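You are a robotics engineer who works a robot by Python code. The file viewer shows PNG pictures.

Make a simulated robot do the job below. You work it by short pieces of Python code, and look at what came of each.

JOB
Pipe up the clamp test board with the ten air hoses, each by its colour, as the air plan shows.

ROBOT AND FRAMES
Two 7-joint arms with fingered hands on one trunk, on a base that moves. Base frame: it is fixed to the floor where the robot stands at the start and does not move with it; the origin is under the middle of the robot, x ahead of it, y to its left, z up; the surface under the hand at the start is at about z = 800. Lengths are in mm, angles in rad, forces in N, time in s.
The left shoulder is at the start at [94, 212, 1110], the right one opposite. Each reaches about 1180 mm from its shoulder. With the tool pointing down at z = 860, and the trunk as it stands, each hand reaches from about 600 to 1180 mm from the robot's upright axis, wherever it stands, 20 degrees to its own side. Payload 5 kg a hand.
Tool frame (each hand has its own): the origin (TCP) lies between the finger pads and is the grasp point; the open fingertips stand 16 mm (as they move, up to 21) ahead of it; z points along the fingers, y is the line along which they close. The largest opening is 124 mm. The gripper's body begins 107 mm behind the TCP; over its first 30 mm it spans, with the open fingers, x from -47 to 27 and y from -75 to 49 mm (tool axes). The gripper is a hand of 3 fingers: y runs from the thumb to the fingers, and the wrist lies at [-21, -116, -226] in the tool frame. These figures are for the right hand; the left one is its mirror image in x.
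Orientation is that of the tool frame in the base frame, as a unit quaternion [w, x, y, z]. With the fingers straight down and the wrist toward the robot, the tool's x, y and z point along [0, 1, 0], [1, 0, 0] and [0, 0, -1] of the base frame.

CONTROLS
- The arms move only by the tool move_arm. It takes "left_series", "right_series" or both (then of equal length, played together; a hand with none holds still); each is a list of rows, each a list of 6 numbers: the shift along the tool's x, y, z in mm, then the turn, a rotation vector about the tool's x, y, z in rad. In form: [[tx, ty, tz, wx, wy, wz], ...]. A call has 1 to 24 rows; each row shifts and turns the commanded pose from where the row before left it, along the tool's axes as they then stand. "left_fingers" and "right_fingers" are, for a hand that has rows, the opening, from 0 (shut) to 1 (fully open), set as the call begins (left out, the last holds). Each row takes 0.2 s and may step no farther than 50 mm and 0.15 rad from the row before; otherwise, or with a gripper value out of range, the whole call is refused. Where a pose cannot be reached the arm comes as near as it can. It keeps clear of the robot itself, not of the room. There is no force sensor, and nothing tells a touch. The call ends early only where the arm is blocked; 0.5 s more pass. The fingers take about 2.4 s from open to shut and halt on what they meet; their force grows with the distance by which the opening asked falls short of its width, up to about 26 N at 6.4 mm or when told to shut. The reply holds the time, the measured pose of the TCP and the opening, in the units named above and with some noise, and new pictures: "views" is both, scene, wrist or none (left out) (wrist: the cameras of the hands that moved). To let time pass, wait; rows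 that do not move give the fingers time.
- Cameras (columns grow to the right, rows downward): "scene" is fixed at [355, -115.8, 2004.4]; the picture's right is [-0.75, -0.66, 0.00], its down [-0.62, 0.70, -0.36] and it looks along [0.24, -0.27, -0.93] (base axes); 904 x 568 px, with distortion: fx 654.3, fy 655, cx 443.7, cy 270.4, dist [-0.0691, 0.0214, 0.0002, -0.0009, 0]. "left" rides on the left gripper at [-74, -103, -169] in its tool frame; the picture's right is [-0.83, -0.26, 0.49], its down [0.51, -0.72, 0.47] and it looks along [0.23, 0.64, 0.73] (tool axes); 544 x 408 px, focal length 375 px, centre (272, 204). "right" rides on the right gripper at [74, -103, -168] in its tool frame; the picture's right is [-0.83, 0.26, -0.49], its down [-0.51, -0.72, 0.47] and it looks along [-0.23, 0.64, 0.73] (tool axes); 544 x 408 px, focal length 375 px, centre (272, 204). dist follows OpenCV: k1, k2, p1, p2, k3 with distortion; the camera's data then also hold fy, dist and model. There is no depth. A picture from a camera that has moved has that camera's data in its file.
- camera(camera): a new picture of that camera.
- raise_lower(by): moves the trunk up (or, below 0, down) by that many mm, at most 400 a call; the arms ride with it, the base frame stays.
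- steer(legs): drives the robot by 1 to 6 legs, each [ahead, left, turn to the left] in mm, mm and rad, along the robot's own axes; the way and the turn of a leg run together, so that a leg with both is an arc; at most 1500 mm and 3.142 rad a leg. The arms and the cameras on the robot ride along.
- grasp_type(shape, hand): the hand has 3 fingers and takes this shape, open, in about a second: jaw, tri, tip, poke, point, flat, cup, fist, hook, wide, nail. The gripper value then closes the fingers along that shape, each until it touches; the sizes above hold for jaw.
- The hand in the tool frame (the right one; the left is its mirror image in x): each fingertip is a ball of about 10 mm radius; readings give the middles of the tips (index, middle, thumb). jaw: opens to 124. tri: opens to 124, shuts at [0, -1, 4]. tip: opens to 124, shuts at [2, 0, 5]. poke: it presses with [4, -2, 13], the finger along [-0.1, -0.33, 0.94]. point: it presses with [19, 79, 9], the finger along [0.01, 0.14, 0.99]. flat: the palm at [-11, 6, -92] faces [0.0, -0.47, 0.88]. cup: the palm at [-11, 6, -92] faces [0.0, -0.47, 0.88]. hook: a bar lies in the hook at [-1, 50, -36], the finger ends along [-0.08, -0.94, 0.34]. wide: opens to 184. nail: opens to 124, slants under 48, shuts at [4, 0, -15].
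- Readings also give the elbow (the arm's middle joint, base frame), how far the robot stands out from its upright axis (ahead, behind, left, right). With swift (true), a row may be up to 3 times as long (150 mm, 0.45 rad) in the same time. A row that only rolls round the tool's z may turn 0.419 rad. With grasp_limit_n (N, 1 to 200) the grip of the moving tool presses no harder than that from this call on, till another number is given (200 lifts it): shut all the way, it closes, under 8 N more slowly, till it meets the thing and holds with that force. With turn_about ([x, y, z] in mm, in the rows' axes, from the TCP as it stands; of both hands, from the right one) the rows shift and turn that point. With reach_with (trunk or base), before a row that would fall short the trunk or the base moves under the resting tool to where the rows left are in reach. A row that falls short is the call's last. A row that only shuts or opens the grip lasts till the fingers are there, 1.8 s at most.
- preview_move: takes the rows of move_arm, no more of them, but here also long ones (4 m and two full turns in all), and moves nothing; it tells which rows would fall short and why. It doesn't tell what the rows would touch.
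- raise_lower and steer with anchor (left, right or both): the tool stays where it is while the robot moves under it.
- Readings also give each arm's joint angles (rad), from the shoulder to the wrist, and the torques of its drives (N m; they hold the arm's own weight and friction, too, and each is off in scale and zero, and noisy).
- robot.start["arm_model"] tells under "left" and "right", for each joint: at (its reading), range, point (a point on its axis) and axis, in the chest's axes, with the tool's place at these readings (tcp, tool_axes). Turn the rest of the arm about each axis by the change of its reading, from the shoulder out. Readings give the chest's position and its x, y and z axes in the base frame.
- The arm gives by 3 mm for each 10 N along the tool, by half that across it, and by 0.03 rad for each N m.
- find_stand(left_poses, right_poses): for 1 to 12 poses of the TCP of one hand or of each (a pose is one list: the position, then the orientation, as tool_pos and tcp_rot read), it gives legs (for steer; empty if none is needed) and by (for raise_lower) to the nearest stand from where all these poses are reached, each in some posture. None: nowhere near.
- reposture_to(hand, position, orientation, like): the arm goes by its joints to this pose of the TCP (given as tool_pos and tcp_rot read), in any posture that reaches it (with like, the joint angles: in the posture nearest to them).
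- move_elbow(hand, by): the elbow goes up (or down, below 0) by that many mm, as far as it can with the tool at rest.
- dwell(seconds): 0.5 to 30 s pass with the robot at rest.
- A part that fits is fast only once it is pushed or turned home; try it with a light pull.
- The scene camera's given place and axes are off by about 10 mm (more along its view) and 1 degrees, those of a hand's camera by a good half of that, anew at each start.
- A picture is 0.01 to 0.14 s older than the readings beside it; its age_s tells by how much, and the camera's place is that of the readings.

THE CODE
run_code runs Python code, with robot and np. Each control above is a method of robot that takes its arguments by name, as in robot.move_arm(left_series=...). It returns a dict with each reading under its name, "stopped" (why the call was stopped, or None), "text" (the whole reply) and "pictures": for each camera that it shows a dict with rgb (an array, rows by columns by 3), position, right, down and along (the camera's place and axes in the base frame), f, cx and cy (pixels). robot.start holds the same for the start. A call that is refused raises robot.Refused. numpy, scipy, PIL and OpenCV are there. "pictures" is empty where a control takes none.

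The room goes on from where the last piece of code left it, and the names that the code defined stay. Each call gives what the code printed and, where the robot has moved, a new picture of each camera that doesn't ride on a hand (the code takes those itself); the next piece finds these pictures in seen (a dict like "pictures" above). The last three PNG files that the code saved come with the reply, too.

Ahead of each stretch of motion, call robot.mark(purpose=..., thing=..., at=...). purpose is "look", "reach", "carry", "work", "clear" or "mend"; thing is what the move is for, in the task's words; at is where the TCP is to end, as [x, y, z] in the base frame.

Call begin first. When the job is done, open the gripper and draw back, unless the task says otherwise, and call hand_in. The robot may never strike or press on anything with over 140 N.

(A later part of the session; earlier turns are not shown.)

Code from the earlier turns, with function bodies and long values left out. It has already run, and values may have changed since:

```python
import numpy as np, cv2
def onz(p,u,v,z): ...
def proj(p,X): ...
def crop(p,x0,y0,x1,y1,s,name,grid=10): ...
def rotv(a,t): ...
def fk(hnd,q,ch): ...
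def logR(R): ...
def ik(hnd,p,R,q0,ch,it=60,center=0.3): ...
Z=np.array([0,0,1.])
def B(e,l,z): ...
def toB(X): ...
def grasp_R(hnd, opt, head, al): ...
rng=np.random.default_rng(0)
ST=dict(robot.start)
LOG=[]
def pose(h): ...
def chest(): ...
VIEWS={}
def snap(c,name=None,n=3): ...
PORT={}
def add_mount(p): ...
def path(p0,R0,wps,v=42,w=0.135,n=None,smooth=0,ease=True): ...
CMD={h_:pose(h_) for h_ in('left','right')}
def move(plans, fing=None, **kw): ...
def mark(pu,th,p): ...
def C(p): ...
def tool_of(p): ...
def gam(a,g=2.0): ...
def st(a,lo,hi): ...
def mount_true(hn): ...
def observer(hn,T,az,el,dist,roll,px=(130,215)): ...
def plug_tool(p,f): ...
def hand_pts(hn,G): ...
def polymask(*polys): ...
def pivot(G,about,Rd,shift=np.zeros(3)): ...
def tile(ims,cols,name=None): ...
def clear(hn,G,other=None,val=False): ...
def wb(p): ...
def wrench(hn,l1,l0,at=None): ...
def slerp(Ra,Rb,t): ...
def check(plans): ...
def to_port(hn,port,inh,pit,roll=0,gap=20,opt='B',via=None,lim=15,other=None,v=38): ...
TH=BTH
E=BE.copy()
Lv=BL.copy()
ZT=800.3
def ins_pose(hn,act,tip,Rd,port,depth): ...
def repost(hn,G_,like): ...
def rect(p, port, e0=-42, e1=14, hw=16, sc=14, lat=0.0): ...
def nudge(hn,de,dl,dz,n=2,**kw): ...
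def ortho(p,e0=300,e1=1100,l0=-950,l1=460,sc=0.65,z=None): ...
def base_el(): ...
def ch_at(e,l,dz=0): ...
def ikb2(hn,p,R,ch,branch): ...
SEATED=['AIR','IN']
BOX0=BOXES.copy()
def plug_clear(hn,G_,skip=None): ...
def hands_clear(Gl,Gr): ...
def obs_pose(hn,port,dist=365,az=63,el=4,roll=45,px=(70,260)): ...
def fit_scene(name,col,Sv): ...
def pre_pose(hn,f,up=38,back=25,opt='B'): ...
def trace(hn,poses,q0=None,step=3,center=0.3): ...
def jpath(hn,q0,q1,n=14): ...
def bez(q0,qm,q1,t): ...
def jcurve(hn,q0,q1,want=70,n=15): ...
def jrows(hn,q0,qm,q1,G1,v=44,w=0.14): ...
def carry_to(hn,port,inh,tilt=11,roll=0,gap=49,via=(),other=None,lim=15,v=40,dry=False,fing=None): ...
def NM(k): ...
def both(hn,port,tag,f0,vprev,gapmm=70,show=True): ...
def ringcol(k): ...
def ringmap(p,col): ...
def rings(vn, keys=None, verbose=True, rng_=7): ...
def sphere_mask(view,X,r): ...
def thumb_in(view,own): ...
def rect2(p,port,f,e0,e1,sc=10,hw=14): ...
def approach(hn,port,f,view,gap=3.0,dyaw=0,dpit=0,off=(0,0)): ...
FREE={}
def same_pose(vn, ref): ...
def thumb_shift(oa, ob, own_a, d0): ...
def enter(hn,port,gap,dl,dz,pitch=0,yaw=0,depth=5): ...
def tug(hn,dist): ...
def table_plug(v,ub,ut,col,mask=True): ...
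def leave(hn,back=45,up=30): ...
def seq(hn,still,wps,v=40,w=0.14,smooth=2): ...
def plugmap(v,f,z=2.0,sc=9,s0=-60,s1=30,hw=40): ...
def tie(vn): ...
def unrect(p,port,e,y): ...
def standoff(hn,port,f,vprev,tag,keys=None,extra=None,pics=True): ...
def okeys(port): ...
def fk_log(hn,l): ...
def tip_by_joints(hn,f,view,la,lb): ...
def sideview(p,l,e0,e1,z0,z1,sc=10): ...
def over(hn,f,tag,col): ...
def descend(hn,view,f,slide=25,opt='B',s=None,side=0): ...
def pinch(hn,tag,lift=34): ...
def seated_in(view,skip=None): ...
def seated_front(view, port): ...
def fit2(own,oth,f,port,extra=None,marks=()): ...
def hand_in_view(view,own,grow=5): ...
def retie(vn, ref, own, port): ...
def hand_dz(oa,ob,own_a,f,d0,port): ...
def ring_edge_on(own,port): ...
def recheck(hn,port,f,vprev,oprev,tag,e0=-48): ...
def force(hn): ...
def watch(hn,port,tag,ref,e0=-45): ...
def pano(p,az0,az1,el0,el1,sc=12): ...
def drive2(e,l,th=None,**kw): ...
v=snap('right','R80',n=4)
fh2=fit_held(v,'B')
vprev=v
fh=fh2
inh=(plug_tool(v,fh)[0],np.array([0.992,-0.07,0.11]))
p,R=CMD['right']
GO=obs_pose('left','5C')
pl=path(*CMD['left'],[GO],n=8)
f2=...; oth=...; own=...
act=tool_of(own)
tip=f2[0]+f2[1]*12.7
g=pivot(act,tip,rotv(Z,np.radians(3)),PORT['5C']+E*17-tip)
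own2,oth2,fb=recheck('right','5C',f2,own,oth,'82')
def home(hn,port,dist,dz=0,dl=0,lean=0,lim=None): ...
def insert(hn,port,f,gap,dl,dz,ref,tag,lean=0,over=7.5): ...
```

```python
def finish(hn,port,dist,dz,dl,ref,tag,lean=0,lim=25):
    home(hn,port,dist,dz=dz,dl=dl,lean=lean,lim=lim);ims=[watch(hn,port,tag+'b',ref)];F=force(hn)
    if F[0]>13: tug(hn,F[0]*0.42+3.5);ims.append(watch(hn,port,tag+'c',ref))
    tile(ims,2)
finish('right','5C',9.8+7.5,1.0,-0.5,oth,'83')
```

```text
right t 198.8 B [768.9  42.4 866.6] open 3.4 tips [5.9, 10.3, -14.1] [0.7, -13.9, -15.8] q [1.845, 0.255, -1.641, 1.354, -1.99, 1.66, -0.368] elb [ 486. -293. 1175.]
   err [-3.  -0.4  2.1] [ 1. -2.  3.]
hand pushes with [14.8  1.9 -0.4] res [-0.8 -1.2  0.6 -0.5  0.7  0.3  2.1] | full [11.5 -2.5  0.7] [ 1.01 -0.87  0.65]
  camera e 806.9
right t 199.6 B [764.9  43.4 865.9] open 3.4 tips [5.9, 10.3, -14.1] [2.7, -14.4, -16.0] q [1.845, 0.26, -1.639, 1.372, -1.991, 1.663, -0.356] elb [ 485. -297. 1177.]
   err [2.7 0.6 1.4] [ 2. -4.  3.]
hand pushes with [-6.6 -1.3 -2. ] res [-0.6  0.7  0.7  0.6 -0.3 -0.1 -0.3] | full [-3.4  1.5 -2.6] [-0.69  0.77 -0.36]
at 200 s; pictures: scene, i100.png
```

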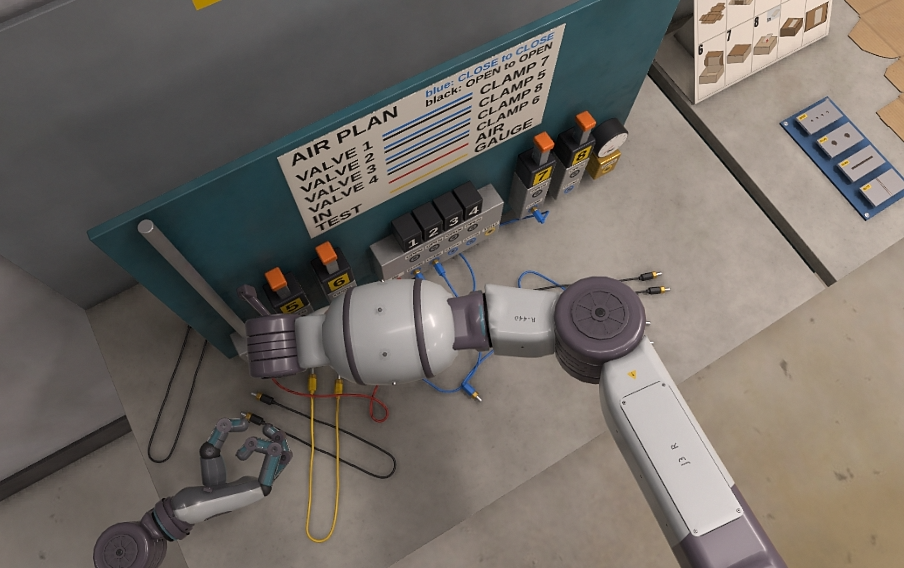

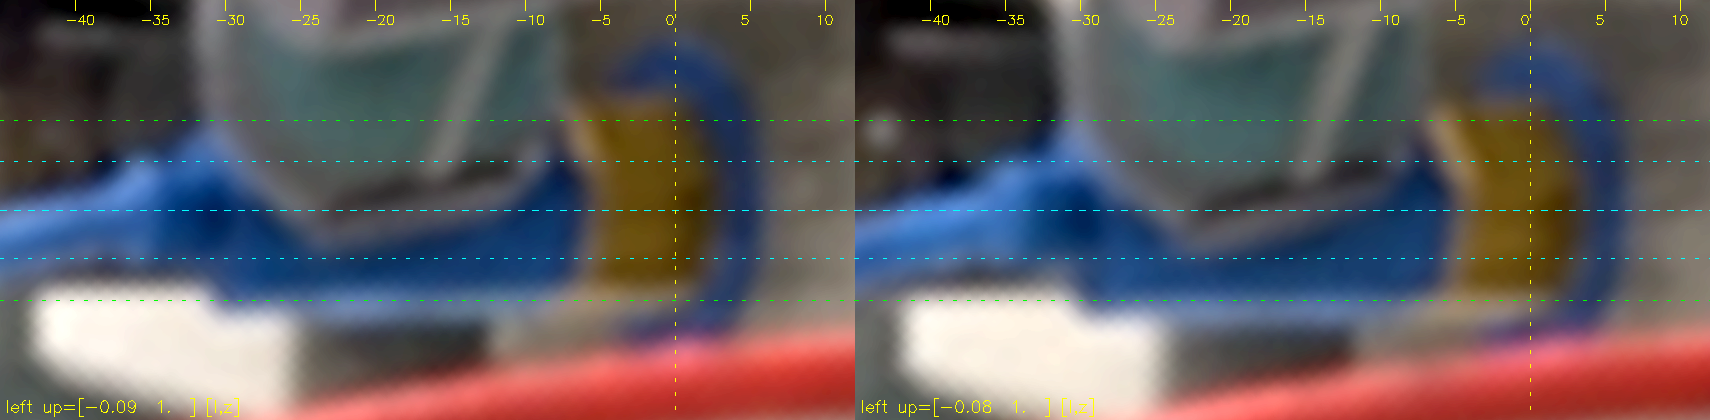

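```python
SEATED.append('5C')
print({k:v for k,v in ST.items() if not k.startswith('left') and not k.startswith('right') and k not in('text','pictures')})
print(robot.start['text'][:1500])
ch=chest();print('shoulder',toB(fk('left',np.array(ST['left_joint angles']),ch)[2][1]).round())
Sv=snap('scene','S84',n=8)
tile([gam(crop(Sv,60,180,300,480,4,None,10),1.4),gam(crop(VIEWS['L0'],0,0,544,408,2,None,20),1.3)],2)
```

```text
{'stopped': None, 'time': 199.6, 'trunk travel left (down, up)': [-451.0, 112.0], 'robot x, y, heading': [-46.3, 21.8, -0.311], 'stands out': [867.0, 260.0, 674.0, 380.0], 'chest position': [0.5, 3.0, 1268.2], 'chest axes': [[0.8592, -0.2773, -0.43], [0.3071, 0.9517, 0.0], [0.4093, -0.132, 0.9028]], 'arm_model': {'left': {'at': [2.38045, 0.48381, -1.04737, 2.06577, 1.3439, -2.0101, 1.4275], 'range': [[-1.15192, 2.96706], [-0.40143, 2.56563], [-2.56563, 2.56563], [0.03491, 2.51327], [-2.86234, 2.86234], [-2.00713, 2.00713], [-3.00197, 3.00197]], 'point': [[20.0, 127.9, 0.0], [20.0, 211.7, 0.0], [107.6, 278.5, 92.0], [309.1, 406.7, 329.5], [275.5, 281.7, 396.7], [166.1, 12.8, 473.5], [218.4, 12.8, 456.4]], 'axis': [[0.0, -1.0, 0.0], [-0.7241, 0.0, 0.6897], [-0.6106, -0.4651, -0.641], [0.7875, -0.4425, -0.429], [0.3641, 0.8956, -0.2555], [-0.3074, -0.1434, -0.9407], [-0.9505, 0.0001, 0.3106]], 'slides': [False, False, False, False, False, False, False], 'tcp': [390.1, -8.6, 354.8], 'tool_axes': [[-0.0001, 1.0, -0.0007], [0.8201, 0.0005, 0.5722], [0.5722, -0.0005, -0.8201]]}, 'right': {'at': [0.63181, 1.44129, 0.87965, 1.97711, 1.57219, -1.84254, 0.3173], 'range': [[-1.15192, 2.96706], [-0.40143, 2.56563], [-2.56563, 2.56563], [0.03491, 2.51327], [-2.86234, 2.86234], [-2.00713, 2.00713], [-3.00197, 3.00197]], 'point': [[20.0, -128.0, 0.0], [20.0, -211.7, 0.0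], [30.9, -354.1, -15.0], [58.7, -689.7, -14.2], [66.1, -681.4, 131.2], [74.5, -591.1, 417.5], [126.8, -591.1, 400.4]], 'axis': [[0.0, -1.0, 0.0], [-0.807, 0.0, -0.5906], [0.0763, -0.9916, -0.1042], [-0.9951, -0.0823, 0.055], [0.0279, 0.3005, 0.9534], [0.0964, -0.9501, 0.2967], [0.9509, -0.0001, -0.3094]], 'slides': [False, False, False, False, False, False, False], 'tcp': [298.6, -569.8, 299.1], 'tool_axes': [[0.0002, 1.0, 0.0], [0.8194, -0.0001, 0.5733], [0.5733, -0.0001, -0.8194]]}}}
time: 0.0
left_tool_pos: [600.2, -8.7, 1188.1]
left_tcp_rot: [0.0, 0.706, 0.708, 0.0]
left_opening: 123.6
left_shape: jaw
left_fingertips: [[-8.5, 70.9, 4.2], [16.5, 71.9, 4.8], [-0.5, -72.1, 1.8]]
left_joint angles: [2.381, 0.483, -1.047, 2.066, 1.344, -2.011, 1.428]
left_joint torques: [34.28, 3.26, 16.2, -6.25, -1.15, 0.08, -0.15]
left_elbow: [520.8, 409.0, 1215.1]
right_tool_pos: [493.4, -570.7, 1196.4]
right_tcp_rot: [0.0, 0.707, 0.707, 0.001]
right_opening: 123.5
right_shape: jaw
right_fingertips: [[8.9, 70.9, 3.8], [-16.4, 72.1, 5.1], [0.0, -72.3, 1.8]]
right_joint angles: [0.632, 1.442, 0.88, 1.977, 1.573, -1.843, 0.318]
right_joint torques: [16.56, 38.86, 16.13, -4.64, -0.79, 1.12, -0.01]
right_elbow: [117.3, -689.1, 1075.1]
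trunk travel left (down, up): [-300.0, 263.0]
robot x, y, heading: [-1.2, -0.7, 0.004]
stands out: [697.0, 294.0, 495.0, 766.0]
chest position: [77.2, 1.1, 1121.7]
chest axes: [[0.8194, 0.0, -0.5732], [0.0, 1.0, 0.0], [0.5732, 0.0, 0.8194]]
shoulder [  17.  215. 1260.]
at 200 s; pictures: i101.png
```

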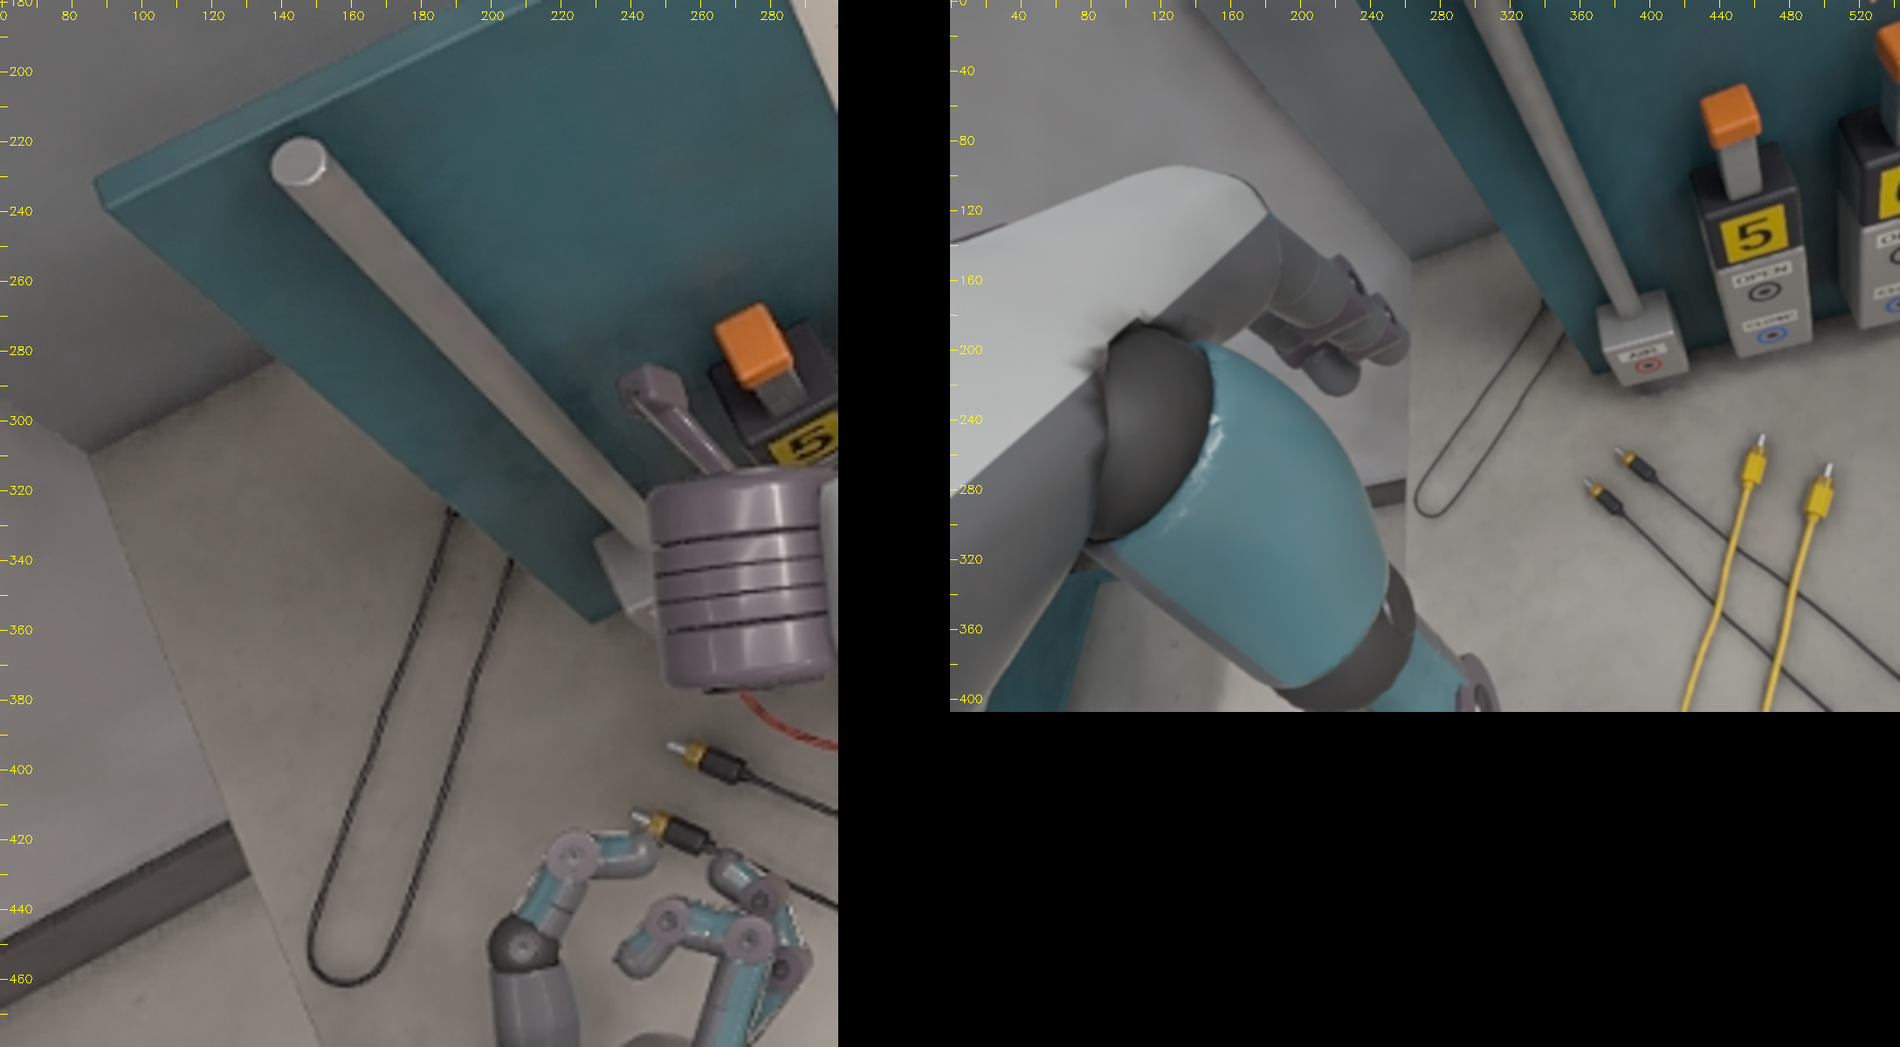

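```python
WALL=np.array([[1056,1200,-900,420,700,1700.]]);BOXES=np.vstack([BOX0,WALL]);BOXES[0,1]=848
slot=np.array([B(e,l,803) for e in(880,950,1030) for l in(150,50,-100,-300,-500,-680)])
HM=cv2.dilate(polymask([(0,135),(120,95),(175,105),(265,245),(300,300),(300,408),(0,408)]).astype(np.uint8),np.ones((9,9),np.uint8))>0
def vis(G_):
    t,R=mount_true('left');Rc=G_[1]@R;pc=G_[0]+G_[1]@t;X=(slot-pc)@Rc;u=X[:,:2]/X[:,2:]*375+[272,204];ok=(X[:,2]>0)&(u[:,0]>6)&(u[:,0]<538)&(u[:,1]>6)&(u[:,1]<402)
    ok[ok]=~HM[u[ok,1].astype(int),u[ok,0].astype(int)];return ok.mean(),toB(pc)
ql=np.array(ST['left_joint angles']);res=[]
for i in range(500):
    T=B(950,-150,803);az=rng.uniform(-90,-82);el=rng.uniform(12,26);dist=rng.uniform(520,700);roll=rng.uniform(40,120);px=(rng.uniform(60,200),rng.uniform(120,320))
    G_=observer('left',T,az,el,dist,roll,px);v,pc=vis(G_)
    if v<0.9 or clear('left',G_,val=True)<35: continue
    q,err,mg,pts=ik('left',*G_,ql,chest(),it=30)
    if err<2 and mg>0.25: res.append((np.linalg.norm(G_[0]-CMD['left'][0])+200*np.linalg.norm(logR(G_[1]@CMD['left'][1].T))-600*v,G_,v,pc,q,mg))
res.sort(key=lambda t:t[0]);print(len(res))
for r in res[:6]: print(round(r[0]),toB(r[1][0]).round(),round(r[2],2),r[3].round(),r[4].round(2),round(r[5],2),clear('left',r[1]),np.degrees(np.linalg.norm(logR(r[1][1]@CMD['left'][1].T))).round())
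```

```text
95
-283 [ 874.  295. 1013.] 1.0 [868. 507. 998.] [ 1.59  0.69 -0.99  0.79 -0.74  1.53 -0.36] 0.48 board 88.3(#5,box0) table 170(#2) 19.0
-282 [902. 287. 998.] 1.0 [870. 493. 957.] [ 1.47  0.65 -0.82  0.81 -0.75  1.38 -0.43] 0.63 board 66.0(#2,box0) table 141(#19) 13.0
-277 [895. 314. 979.] 1.0 [869. 523. 950.] [ 1.54  0.64 -0.91  0.66 -0.74  1.51 -0.41] 0.5 board 96.7(#2,box0) table 134(#19) 13.0
-268 [872. 262. 994.] 0.94 [888. 472. 965.] [ 1.6   0.6  -1.02  0.65 -0.68  1.64 -0.48] 0.37 board 57.8(#1,box0) table 148(#4) 19.0
-268 [900. 256. 993.] 1.0 [904. 468. 973.] [ 1.58  0.58 -0.95  0.66 -0.78  1.53 -0.57] 0.48 board 48.3(#2,box0) table 139(#4) 22.0
-262 [ 910.  294. 1037.] 0.94 [873. 493. 970.] [ 1.56  0.6  -0.85  0.64 -0.61  1.52 -0.24] 0.49 board 70.2(#2,box0) table 151(#19) 5.0
at 200 s; pictures: none, as the robot has not moved
```

```python
GL=res[4][1];GL=(GL[0]+Lv*12-E*4,GL[1]);p,R=CMD['left']
pl=path(p,R,[(B(730,285,990),slerp(R,GL[1],0.5)),GL],v=32,smooth=2)
still,wps=leave('right');R0=CMD['right'][1];GR=(B(600,-110,930),grasp_R('right','B',TH+np.radians(50),0))
pr=seq('right',still,wps+[GR])
if check({'left':pl,'right':pr}):
    mark('look','blue and black hose behind the board',GL[0]);move({'left':pl,'right':pr},{'right':0.18})
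    pL=snap('left','L85',n=8);add_mount(pL);S=snap('scene','S85',n=8)
    tile([gam(crop(pL,0,0,544,408,3,None,20),1.4)],1);tile([gam(ortho(pL,700,1100,-700,420,1.6),1.4),gam(ortho(S,380,830,-700,420,1.6),1.2)],1)
```

```text
left: n 11 board 60@10 table 87@0 | right: n 14 board 9@3 table 64@0 | hands 111@0 | every row is in reach | every row is in reach
left t 202.9 B [897.  266.7 990.7] open 20.3 tips [-5.8, 20.1, -13.0] [-2.5, -20.7, -15.6] q [1.525, 0.56, -0.737, 0.672, -0.956, 1.581, -0.525] elb [ 398.  452. 1085.]
   err [ 0.9 -1.4 -2. ] [8. 1. 4.]
right t 202.9 B [ 598.6 -110.   930.5] open 24.2 tips [5.8, 22.9, -15.0] [2.6, -23.6, -16.6] q [2.073, 0.658, -1.878, 2.122, -2.203, 1.696, -0.929] elb [ 419. -473. 1272.]
   err [-1.4  0.   0.5] [ 2. -6. -4.]
at 203 s; pictures: scene, i102.png, i103.png
```

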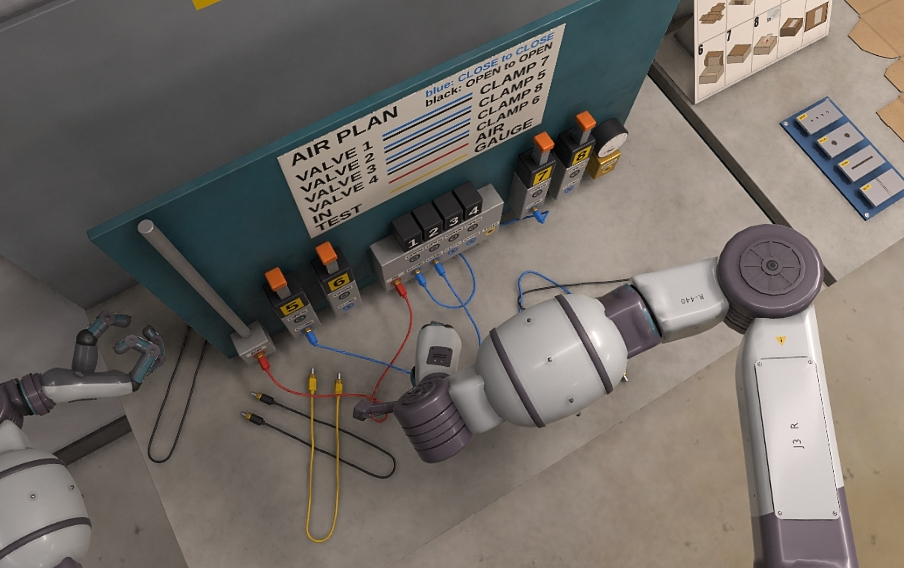

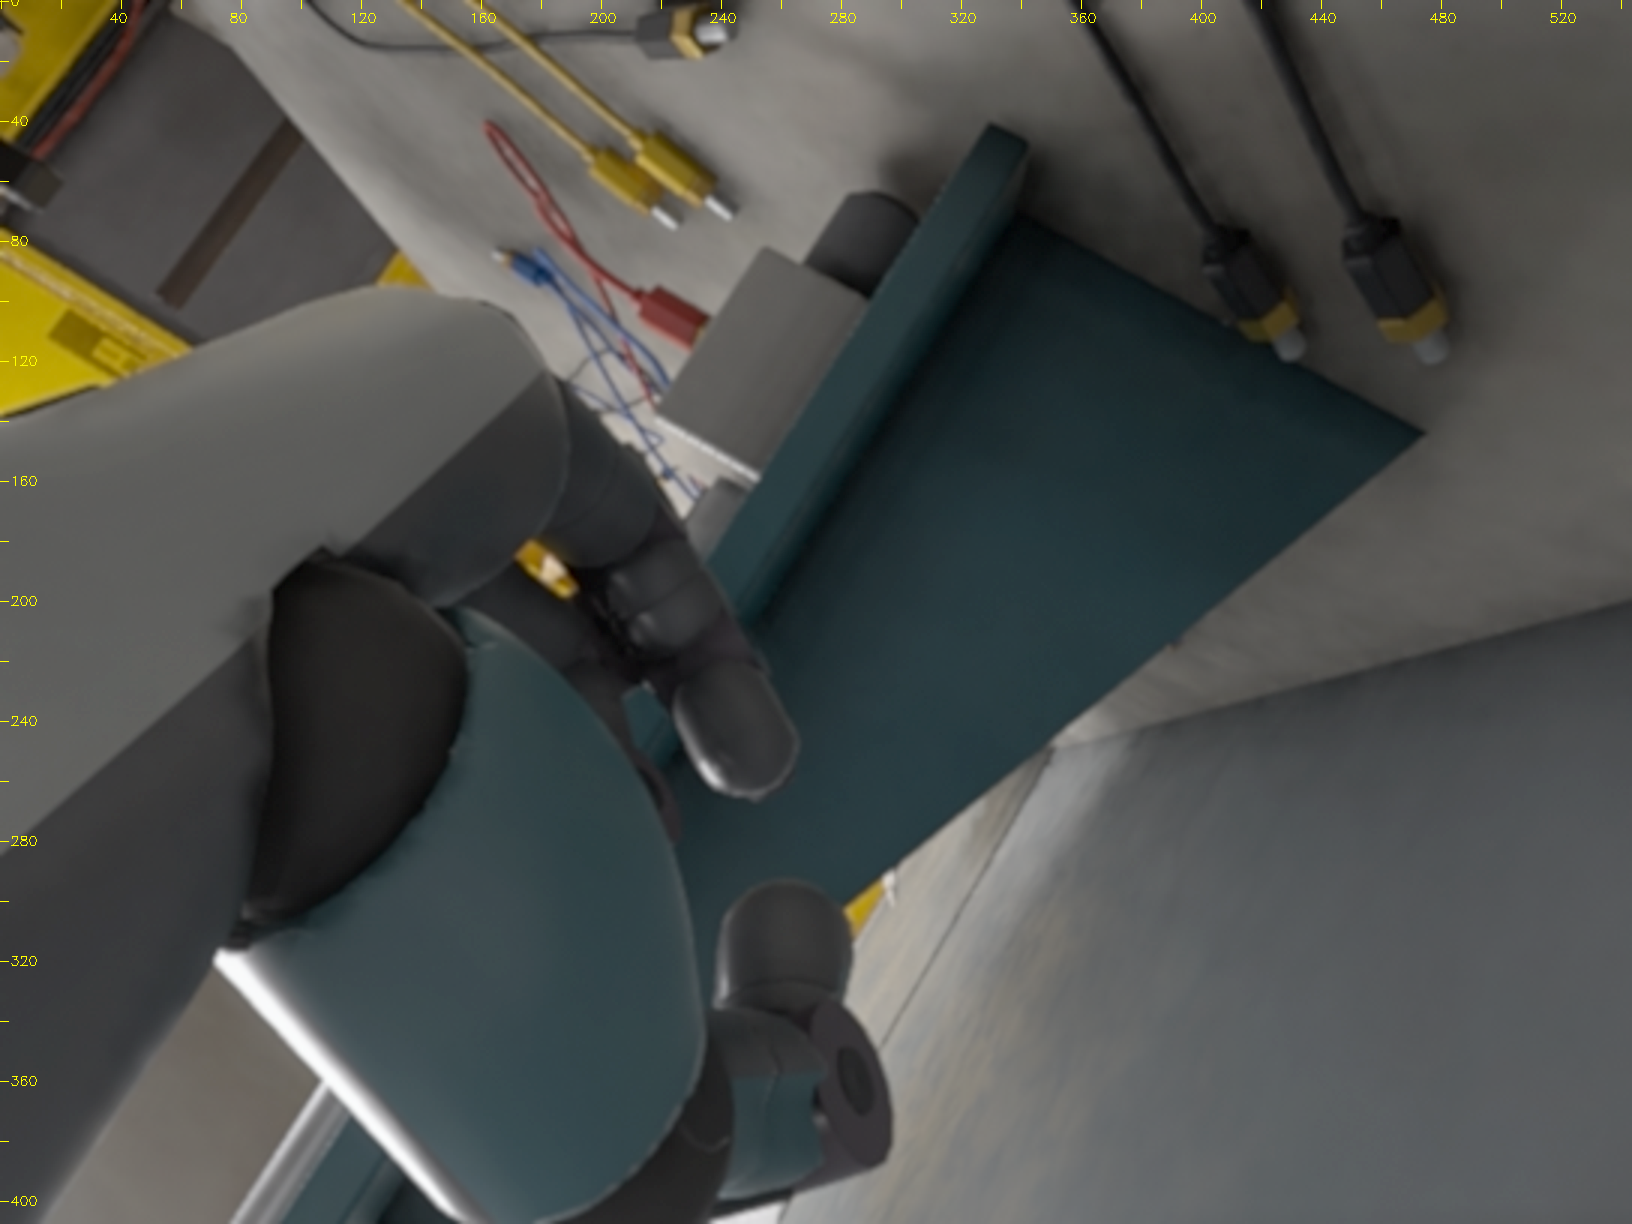

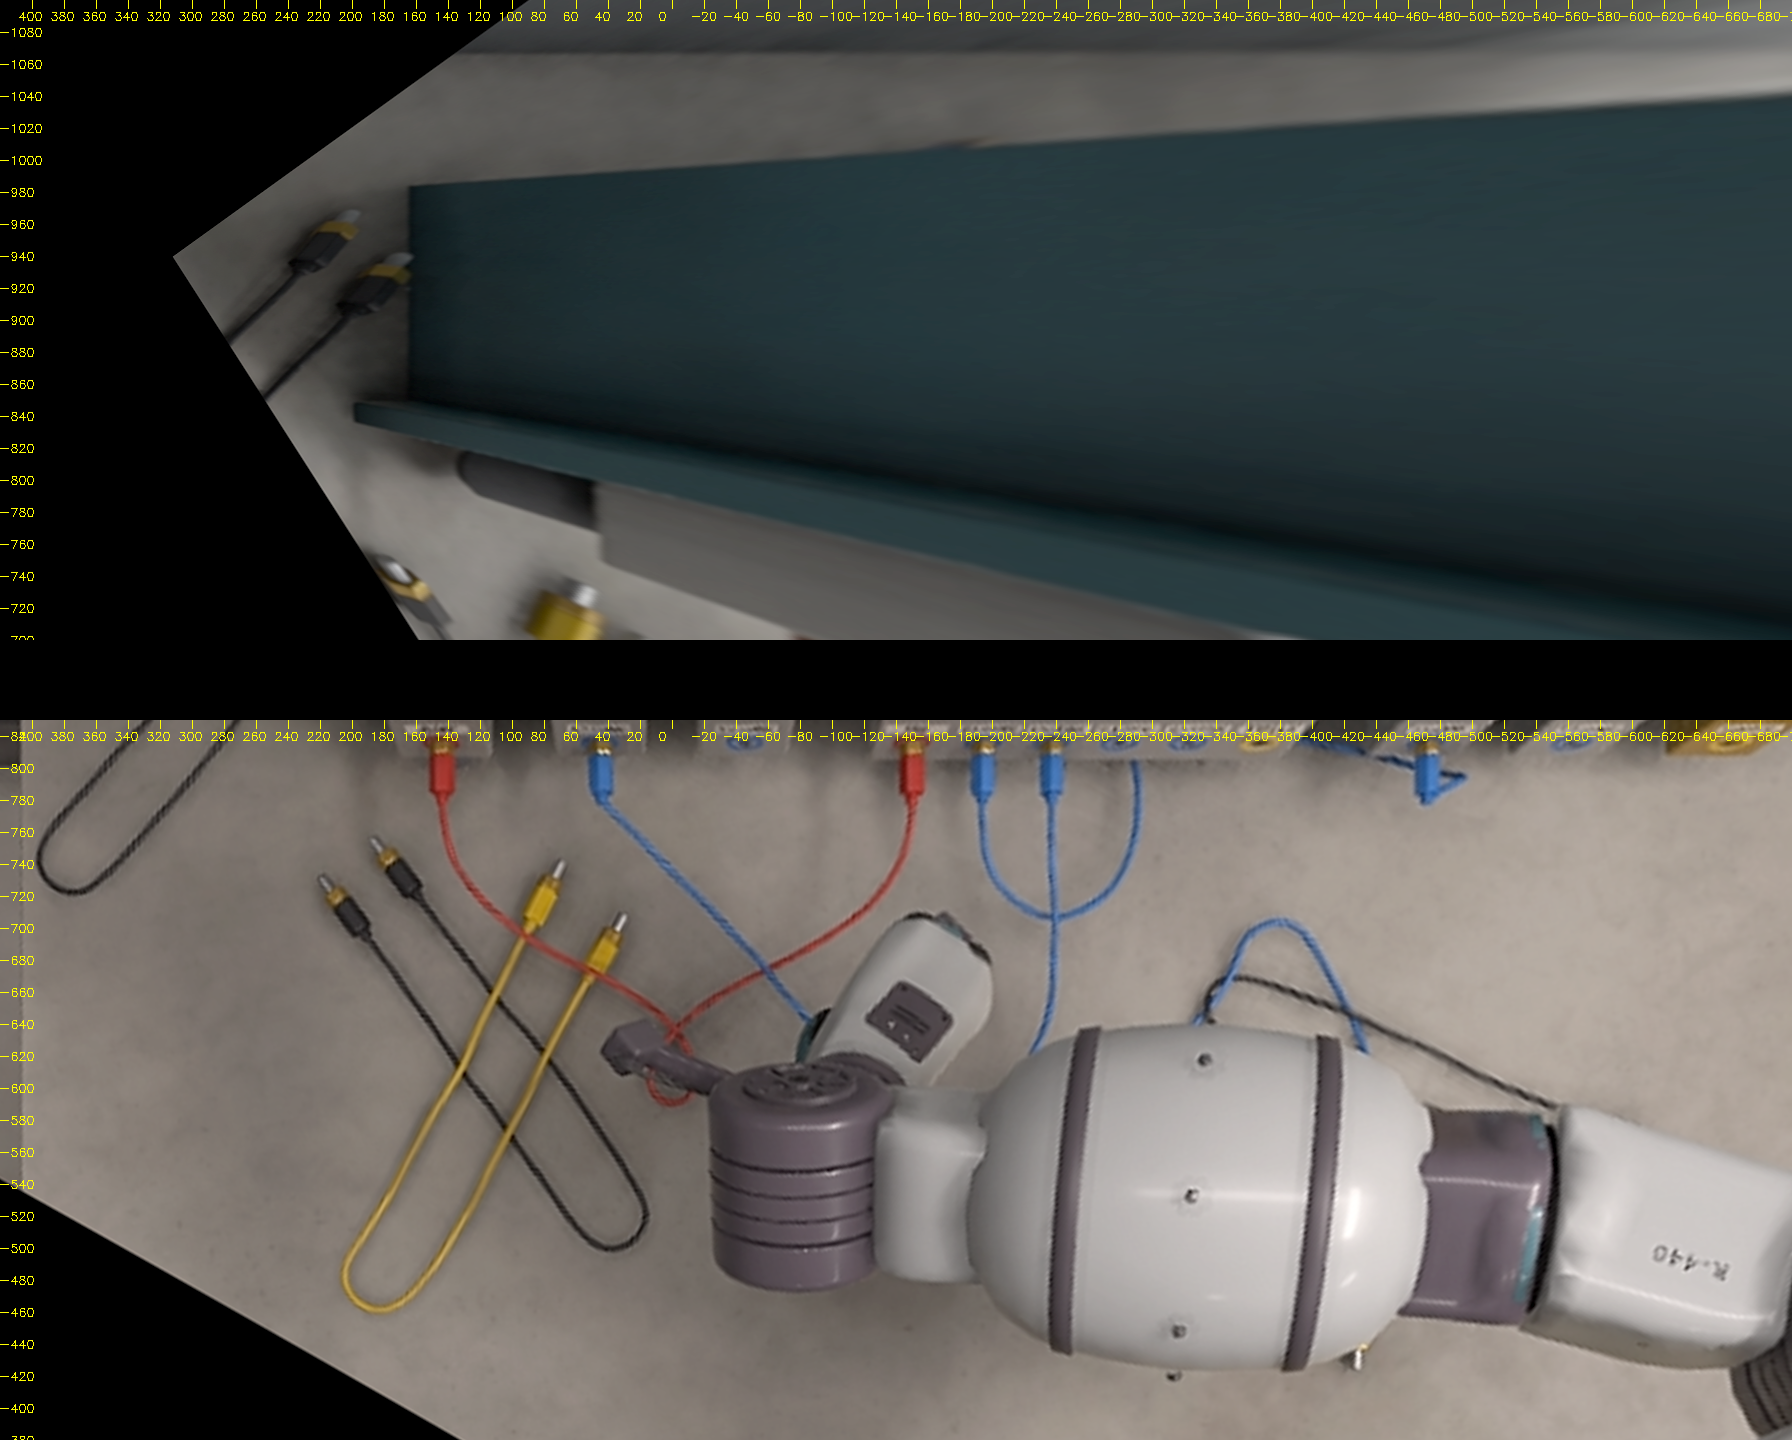

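```python
pL=snap('left','L85',n=16)
a=crop(pL,360,190,420,245,16,None,5);tile([st(a,20,130)],1)
for uv in[(338,71),(474,145),(300,286),(283,300),(391,215),(255,205)]:
    q=C(pL);r=q['along']+q['right']*(uv[0]-272)/375+q['down']*(uv[1]-204)/375;X=q['position']+r*((164-q['position']@Lv)/(r@Lv));print(uv,'on l=164',toB(X).round(),'on table',toB(onz(q,*uv,ZT+3)).round())
```

```text
(338, 71) on l=164 [850. 164. 803.] on table [850. 164. 803.]
(474, 145) on l=164 [983. 164. 803.] on table [984. 164. 803.]
(300, 286) on l=164 [918. 164. 982.] on table [ 539. 6878.  803.]
(283, 300) on l=164 [912. 164. 999.] on table [ 821. 2606.  803.]
(391, 215) on l=164 [953. 164. 893.] on table [1011. -181.  803.]
(255, 205) on l=164 [851. 164. 945.] on table [  611. -1362.   803.]
at 203 s; pictures: i104.png
```

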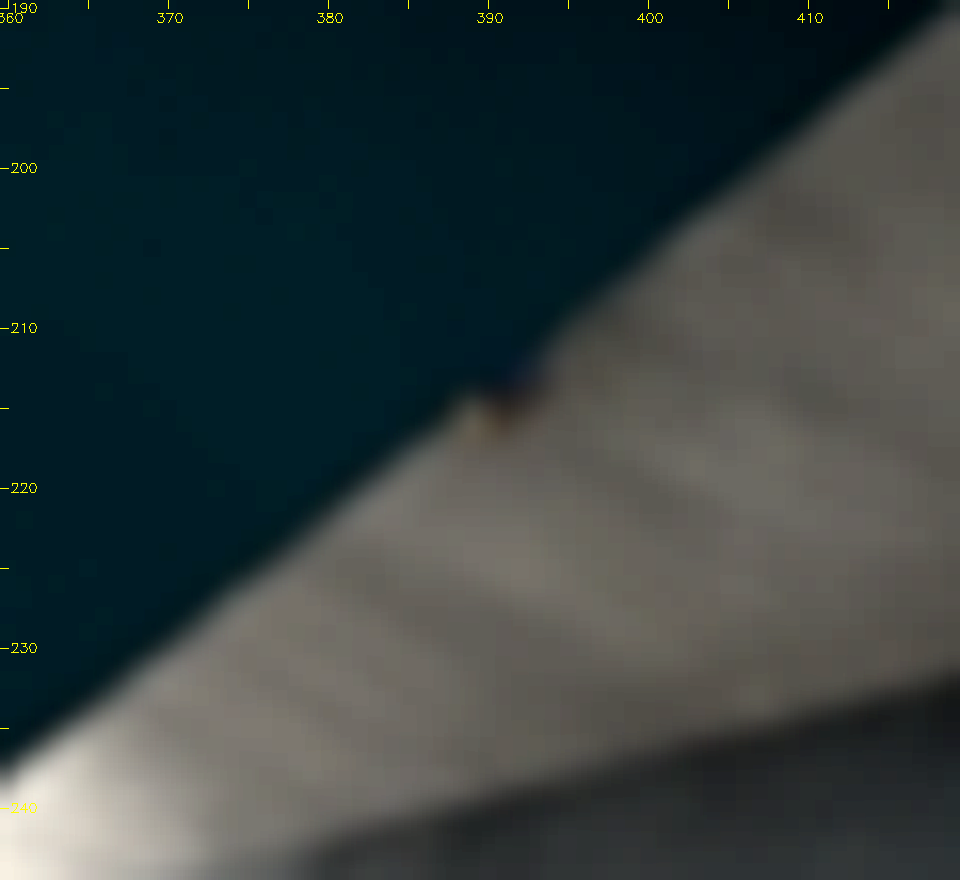

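```python
GUS=[[846,984-0.369*(z-803),150,165,z,z+12] for z in range(800,1177,12)]
BOXES=np.vstack([BOX0,[[1064,1200,-900,420,700,1900.]],GUS]);BOXES[0,1]=849
slot=np.array([B(e,l,803) for e in(880,920,960,1000,1040) for l in(130,100,60,0,-80,-180,-260)])
def vis(G_):
    t,R=mount_true('left');Rc=G_[1]@R;pc=G_[0]+G_[1]@t;X=(slot-pc)@Rc;u=X[:,:2]/X[:,2:]*375+[272,204];ok=(X[:,2]>0)&(u[:,0]>6)&(u[:,0]<538)&(u[:,1]>6)&(u[:,1]<402)
    ok[ok]=~HM[u[ok,1].astype(int),u[ok,0].astype(int)];a,b=toB(pc),toB(slot)
    for lg in(165,150):
        tt=(a[1]-lg)/(a[1]-b[:,1]);c=a+(b-a)*tt[:,None];ok&=(tt<0)|(c[:,0]>984-0.369*(c[:,2]-803))
    return ok.mean(),a
ql=np.array(ST['left_joint angles']);res=[]
for i in range(2500):
    T=B(960,0,803);az=rng.uniform(-100,-88);el=rng.uniform(35,65);dist=rng.uniform(430,650);roll=rng.uniform(40,130);px=(rng.uniform(60,220),rng.uniform(80,340))
    G_=observer('left',T,az,el,dist,roll,px);v,pc=vis(G_)
    if v<0.7 or clear('left',G_,val=True)<28: continue
    q,err,mg,pts=ik('left',*G_,ql,chest(),it=30)
    if err<2 and mg>0.2: res.append((np.linalg.norm(G_[0]-CMD['left'][0])+200*np.linalg.norm(logR(G_[1]@CMD['left'][1].T))-1500*v,G_,v,pc,q,mg,toB(pts[5])))
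res.sort(key=lambda t:t[0]);print(len(res))
for r in res[:8]: print(round(r[0]),toB(r[1][0]).round(),round(r[2],2),r[3].round(),r[6].round(),r[4].round(2),round(r[5],2),clear('left',r[1]),np.degrees(np.linalg.norm(logR(r[1][1]@CMD['left'][1].T))).round())
```

```text
160
-979 [ 998.   91. 1155.] 0.91 [ 981.  272. 1264.] [ 931.  235. 1354.] [ 2.07  0.17 -1.24  0.33 -1.24  1.53 -0.1 ] 0.29 board 29.2(#14,box0) table 317(#2) 38.0
-952 [ 912.  184. 1072.] 0.89 [1002.  282. 1237.] [ 913.  311. 1292.] [ 2.03  0.38 -1.47  0.59 -1.27  1.67 -1.24] 0.34 board 30.8(#10,box38) table 230(#2) 74.0
-950 [ 933.  188. 1155.] 0.91 [1004.  295. 1325.] [ 914.  294. 1386.] [ 2.14  0.32 -1.5   0.5  -1.29  1.73 -0.96] 0.27 board 38.2(#19,box14) table 319(#2) 68.0
-949 [ 938.  137. 1160.] 0.94 [1002.  250. 1328.] [ 906.  268. 1375.] [ 2.1   0.35 -1.42  0.62 -1.29  1.62 -1.05] 0.39 board 31.7(#17,box0) table 316(#2) 71.0
-944 [ 928.  209. 1092.] 0.83 [ 984.  363. 1227.] [ 897.  362. 1293.] [ 1.99  0.48 -1.37  0.66 -1.18  1.61 -0.79] 0.4 board 45.2(#5,box0) table 244(#2) 51.0
-938 [1004.  139. 1130.] 0.83 [ 979.  339. 1197.] [ 916.  321. 1284.] [ 1.93  0.35 -1.12  0.55 -1.14  1.39 -0.22] 0.51 board 30.9(#8,box41) table 281(#2) 25.0
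-937 [ 923.  190. 1010.] 0.83 [1010.  326. 1149.] [ 920.  357. 1202.] [ 1.9   0.34 -1.32  0.4  -1.24  1.64 -1.33] 0.37 board 31.1(#10,box33) table 157(#2) 64.0
-936 [ 921.  181. 1205.] 0.91 [ 992.  315. 1354.] [ 905.  317. 1420.] [ 2.17  0.35 -1.47  0.51 -1.16  1.77 -0.86] 0.23 board 28.9(#5,box0) table 362(#2) 58.0
at 203 s; pictures: none, as the robot has not moved
```

```python
GL=res[4][1];GL=(GL[0]+Lv*10,GL[1]);p,R=CMD['left'];pl=path(p,R,[GL],v=25,w=0.12)
trace('left',pl,step=3,center=0.0)
if check({'left':pl}):
    mark('look','blue hose behind the board',GL[0]);move({'left':pl})
    pL=snap('left','L86',n=12);add_mount(pL)
    tile([gam(crop(pL,0,0,544,408,3,None,20),1.6)],1);tile([gam(ortho(pL,800,1100,-420,420,2.2),1.7)],1)
```

```text
0 [ 1.56  0.55 -0.76  0.66 -0.99  1.6  -0.55] err 0.0 mg 0.40 elb [ 405.  446. 1097.] wr [ 844.  501. 1076.]
   3 [ 1.71  0.52 -0.89  0.64 -1.17  1.66 -0.64] err 0.0 mg 0.35 elb [ 432.  430. 1153.] wr [ 874.  460. 1170.]
   6 [ 1.85  0.48 -1.02  0.64 -1.35  1.69 -0.74] err 0.0 mg 0.31 elb [ 453.  407. 1205.] wr [ 893.  403. 1257.]
   8 [ 1.91  0.45 -1.07  0.65 -1.43  1.7  -0.79] err 0.0 mg 0.31 elb [ 460.  396. 1228.] wr [ 897.  372. 1293.]
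left: n 9 board 52@5 table 146@0 | hands 366@4 | every row is in reach
left t 205.1 B [ 929.5  218.4 1090.7] open 20.3 tips [-5.8, 20.1, -13.0] [-2.5, -20.7, -15.6] q [1.908, 0.445, -1.077, 0.641, -1.436, 1.702, -0.787] elb [ 464.  394. 1228.]
   err [ 1.6 -0.3 -1.7] [ 3. -0.  1.]
at 205 s; pictures: scene, i105.png, i106.png
```

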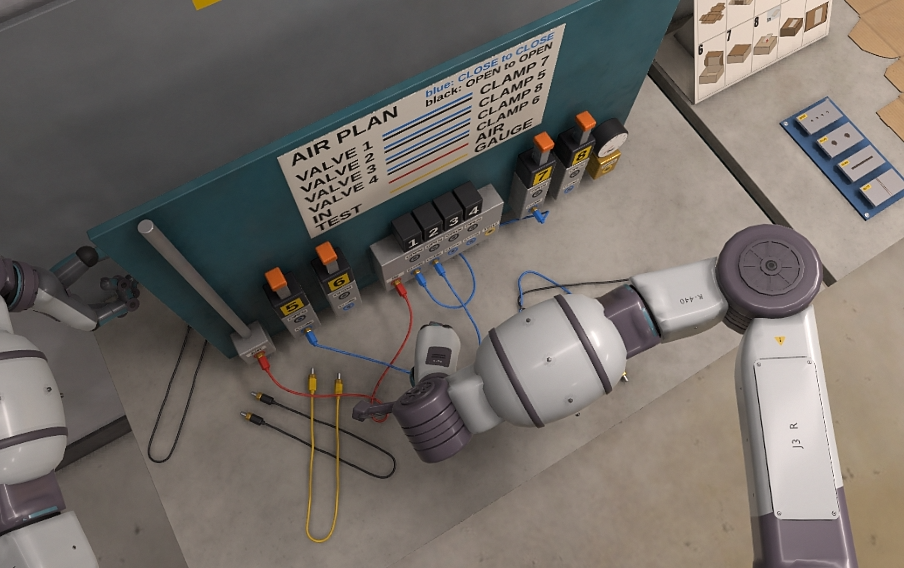

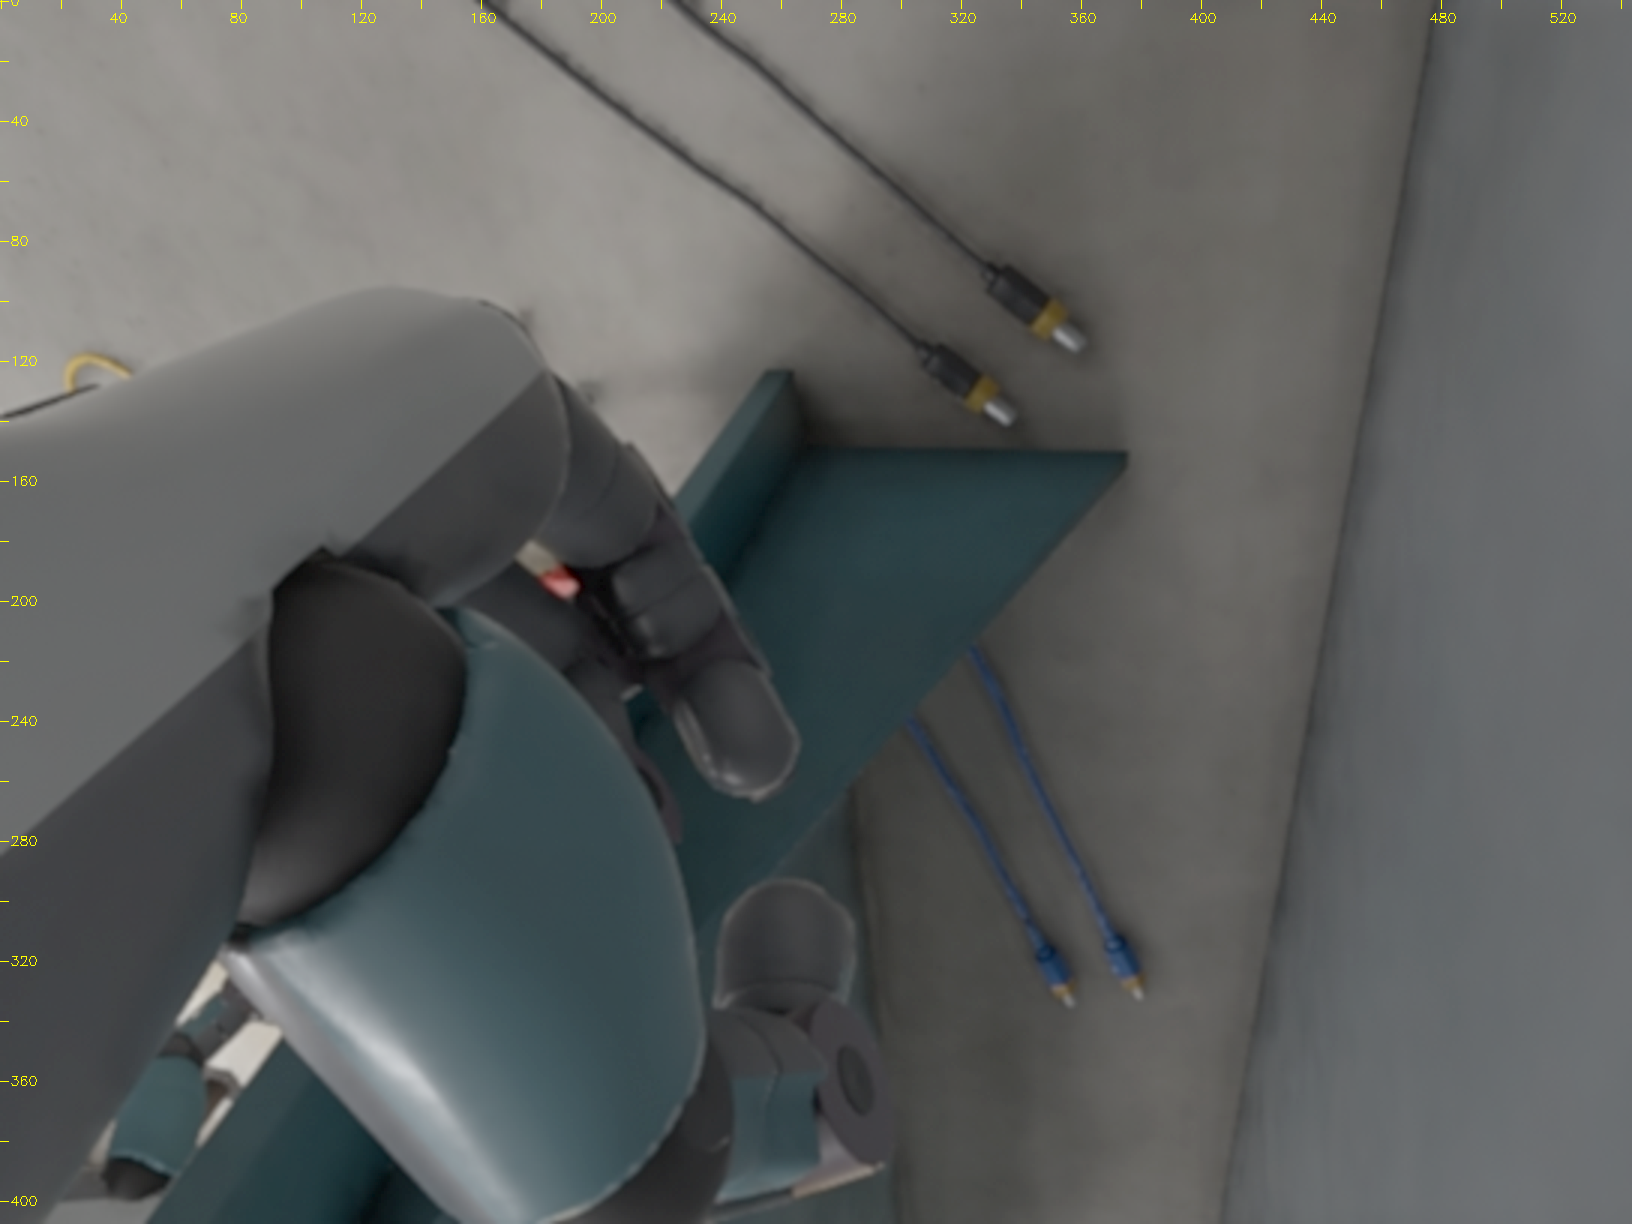

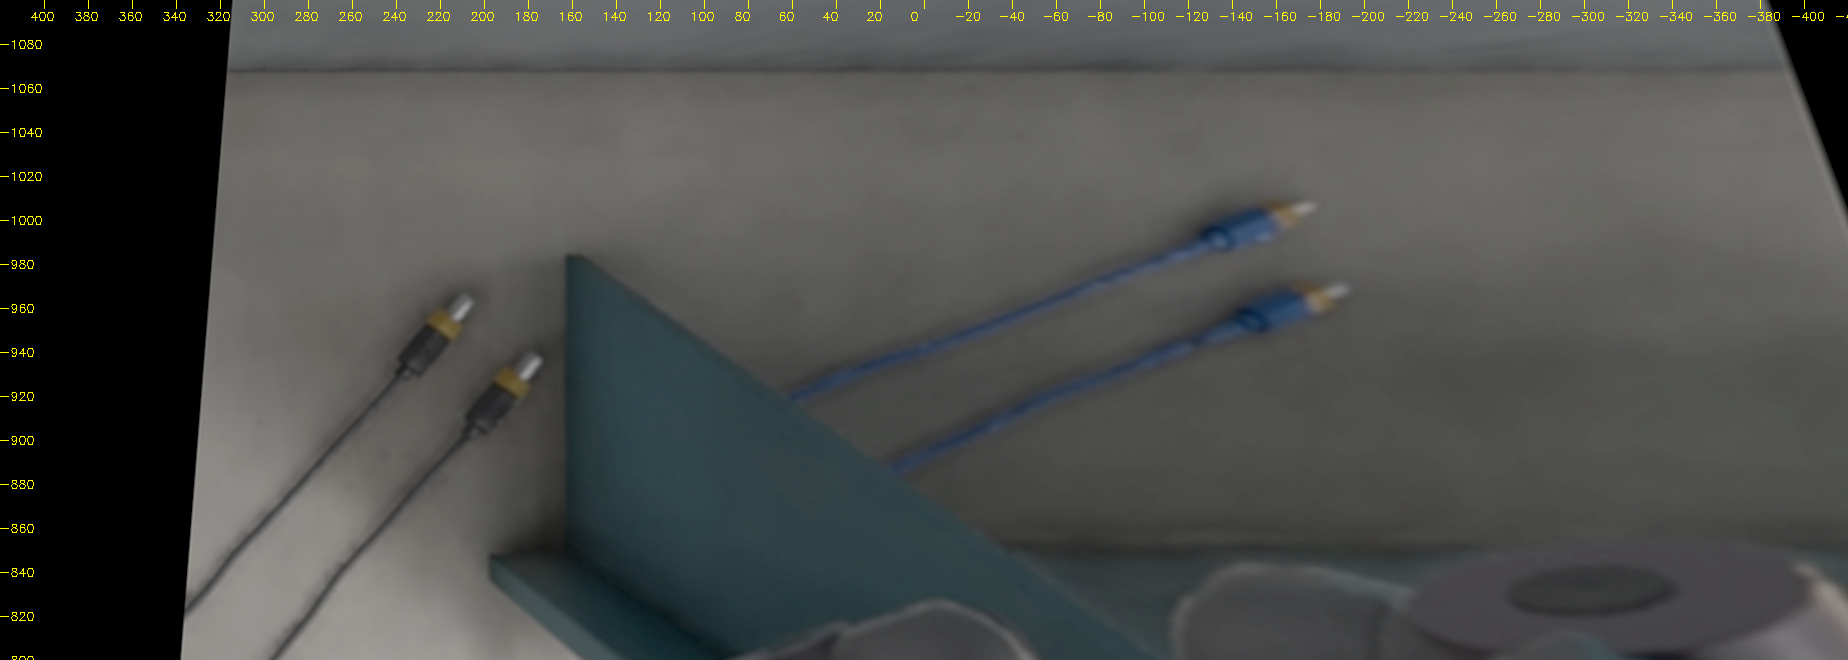

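```python
def arm_pts(hn,q,ch):
    pp,RR,pts,axs=fk(hn,np.array(q,float),ch);w=pts[5];el=pts[3];sh=pts[1];a5=axs[4]*np.sign(axs[4]@(el-w));X=[];r=[]
    for s in(-32,0,32):
        for t in np.arange(6)*np.pi/3:
            u=np.cross(axs[5],a5);u/=np.linalg.norm(u);v=np.cross(axs[5],u);X.append(w+axs[5]*s+24*(u*np.cos(t)+v*np.sin(t)));r.append(29)
    for s,rr in((70,52),(125,62),(160,76),(195,79),(230,72),(290,52),(350,58),(400,60)): X.append(w+a5*s);r.append(rr)
    X.append(el);r.append(80)
    for t in(.25,.5,.75): X.append(el+(sh-el)*t);r.append(62)
    return np.array(X),np.array(r,float)
def draw_spheres(v,X,r,s=2):
    a=cv2.resize(gam(v['rgb'],1.2),None,fx=s,fy=s,interpolation=cv2.INTER_CUBIC).copy();q=C(v)
    m=np.zeros(a.shape[:2],np.uint8)
    for x,rr in zip(X,r):
        w=x-q['position'];w/=np.linalg.norm(w);b=np.cross(w,E);b/=np.linalg.norm(b);c=np.cross(w,b);an=np.arange(24)*np.pi/12
        cv2.fillPoly(m,[np.round((proj(q,x+rr*(np.cos(an)[:,None]*b+np.sin(an)[:,None]*c))+.5)*s).astype(np.int32)],1)
    cv2.drawContours(a,cv2.findContours(m,cv2.RETR_LIST,cv2.CHAIN_APPROX_NONE)[0],-1,(0,255,0),1);return a
S=snap('scene','S86',n=5);Xs=[];rs=[]
for h_ in('left','right'):
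    X,r=arm_pts(h_,ST[h_+'_joint angles'],chest());Y,s_=hand_pts(h_,pose(h_));k=np.arange(len(s_))!=18;Xs+=[X,Y[k]];rs+=[r,s_[k]]
tile([draw_spheres(S,np.vstack(Xs),np.concatenate(rs))],1)
pp,RR,pts,axs=fk('left',np.array(ST['left_joint angles']),chest());print((RR.T@(pts[5]-pp)).round(),(RR.T@axs[6]).round(2),(RR.T@(pts[6]-pp)).round())
```

```text
[  21. -116. -226.] [-0.  -0.6 -0.8] [  21.  -83. -182.]
at 205 s; pictures: i107.png
```

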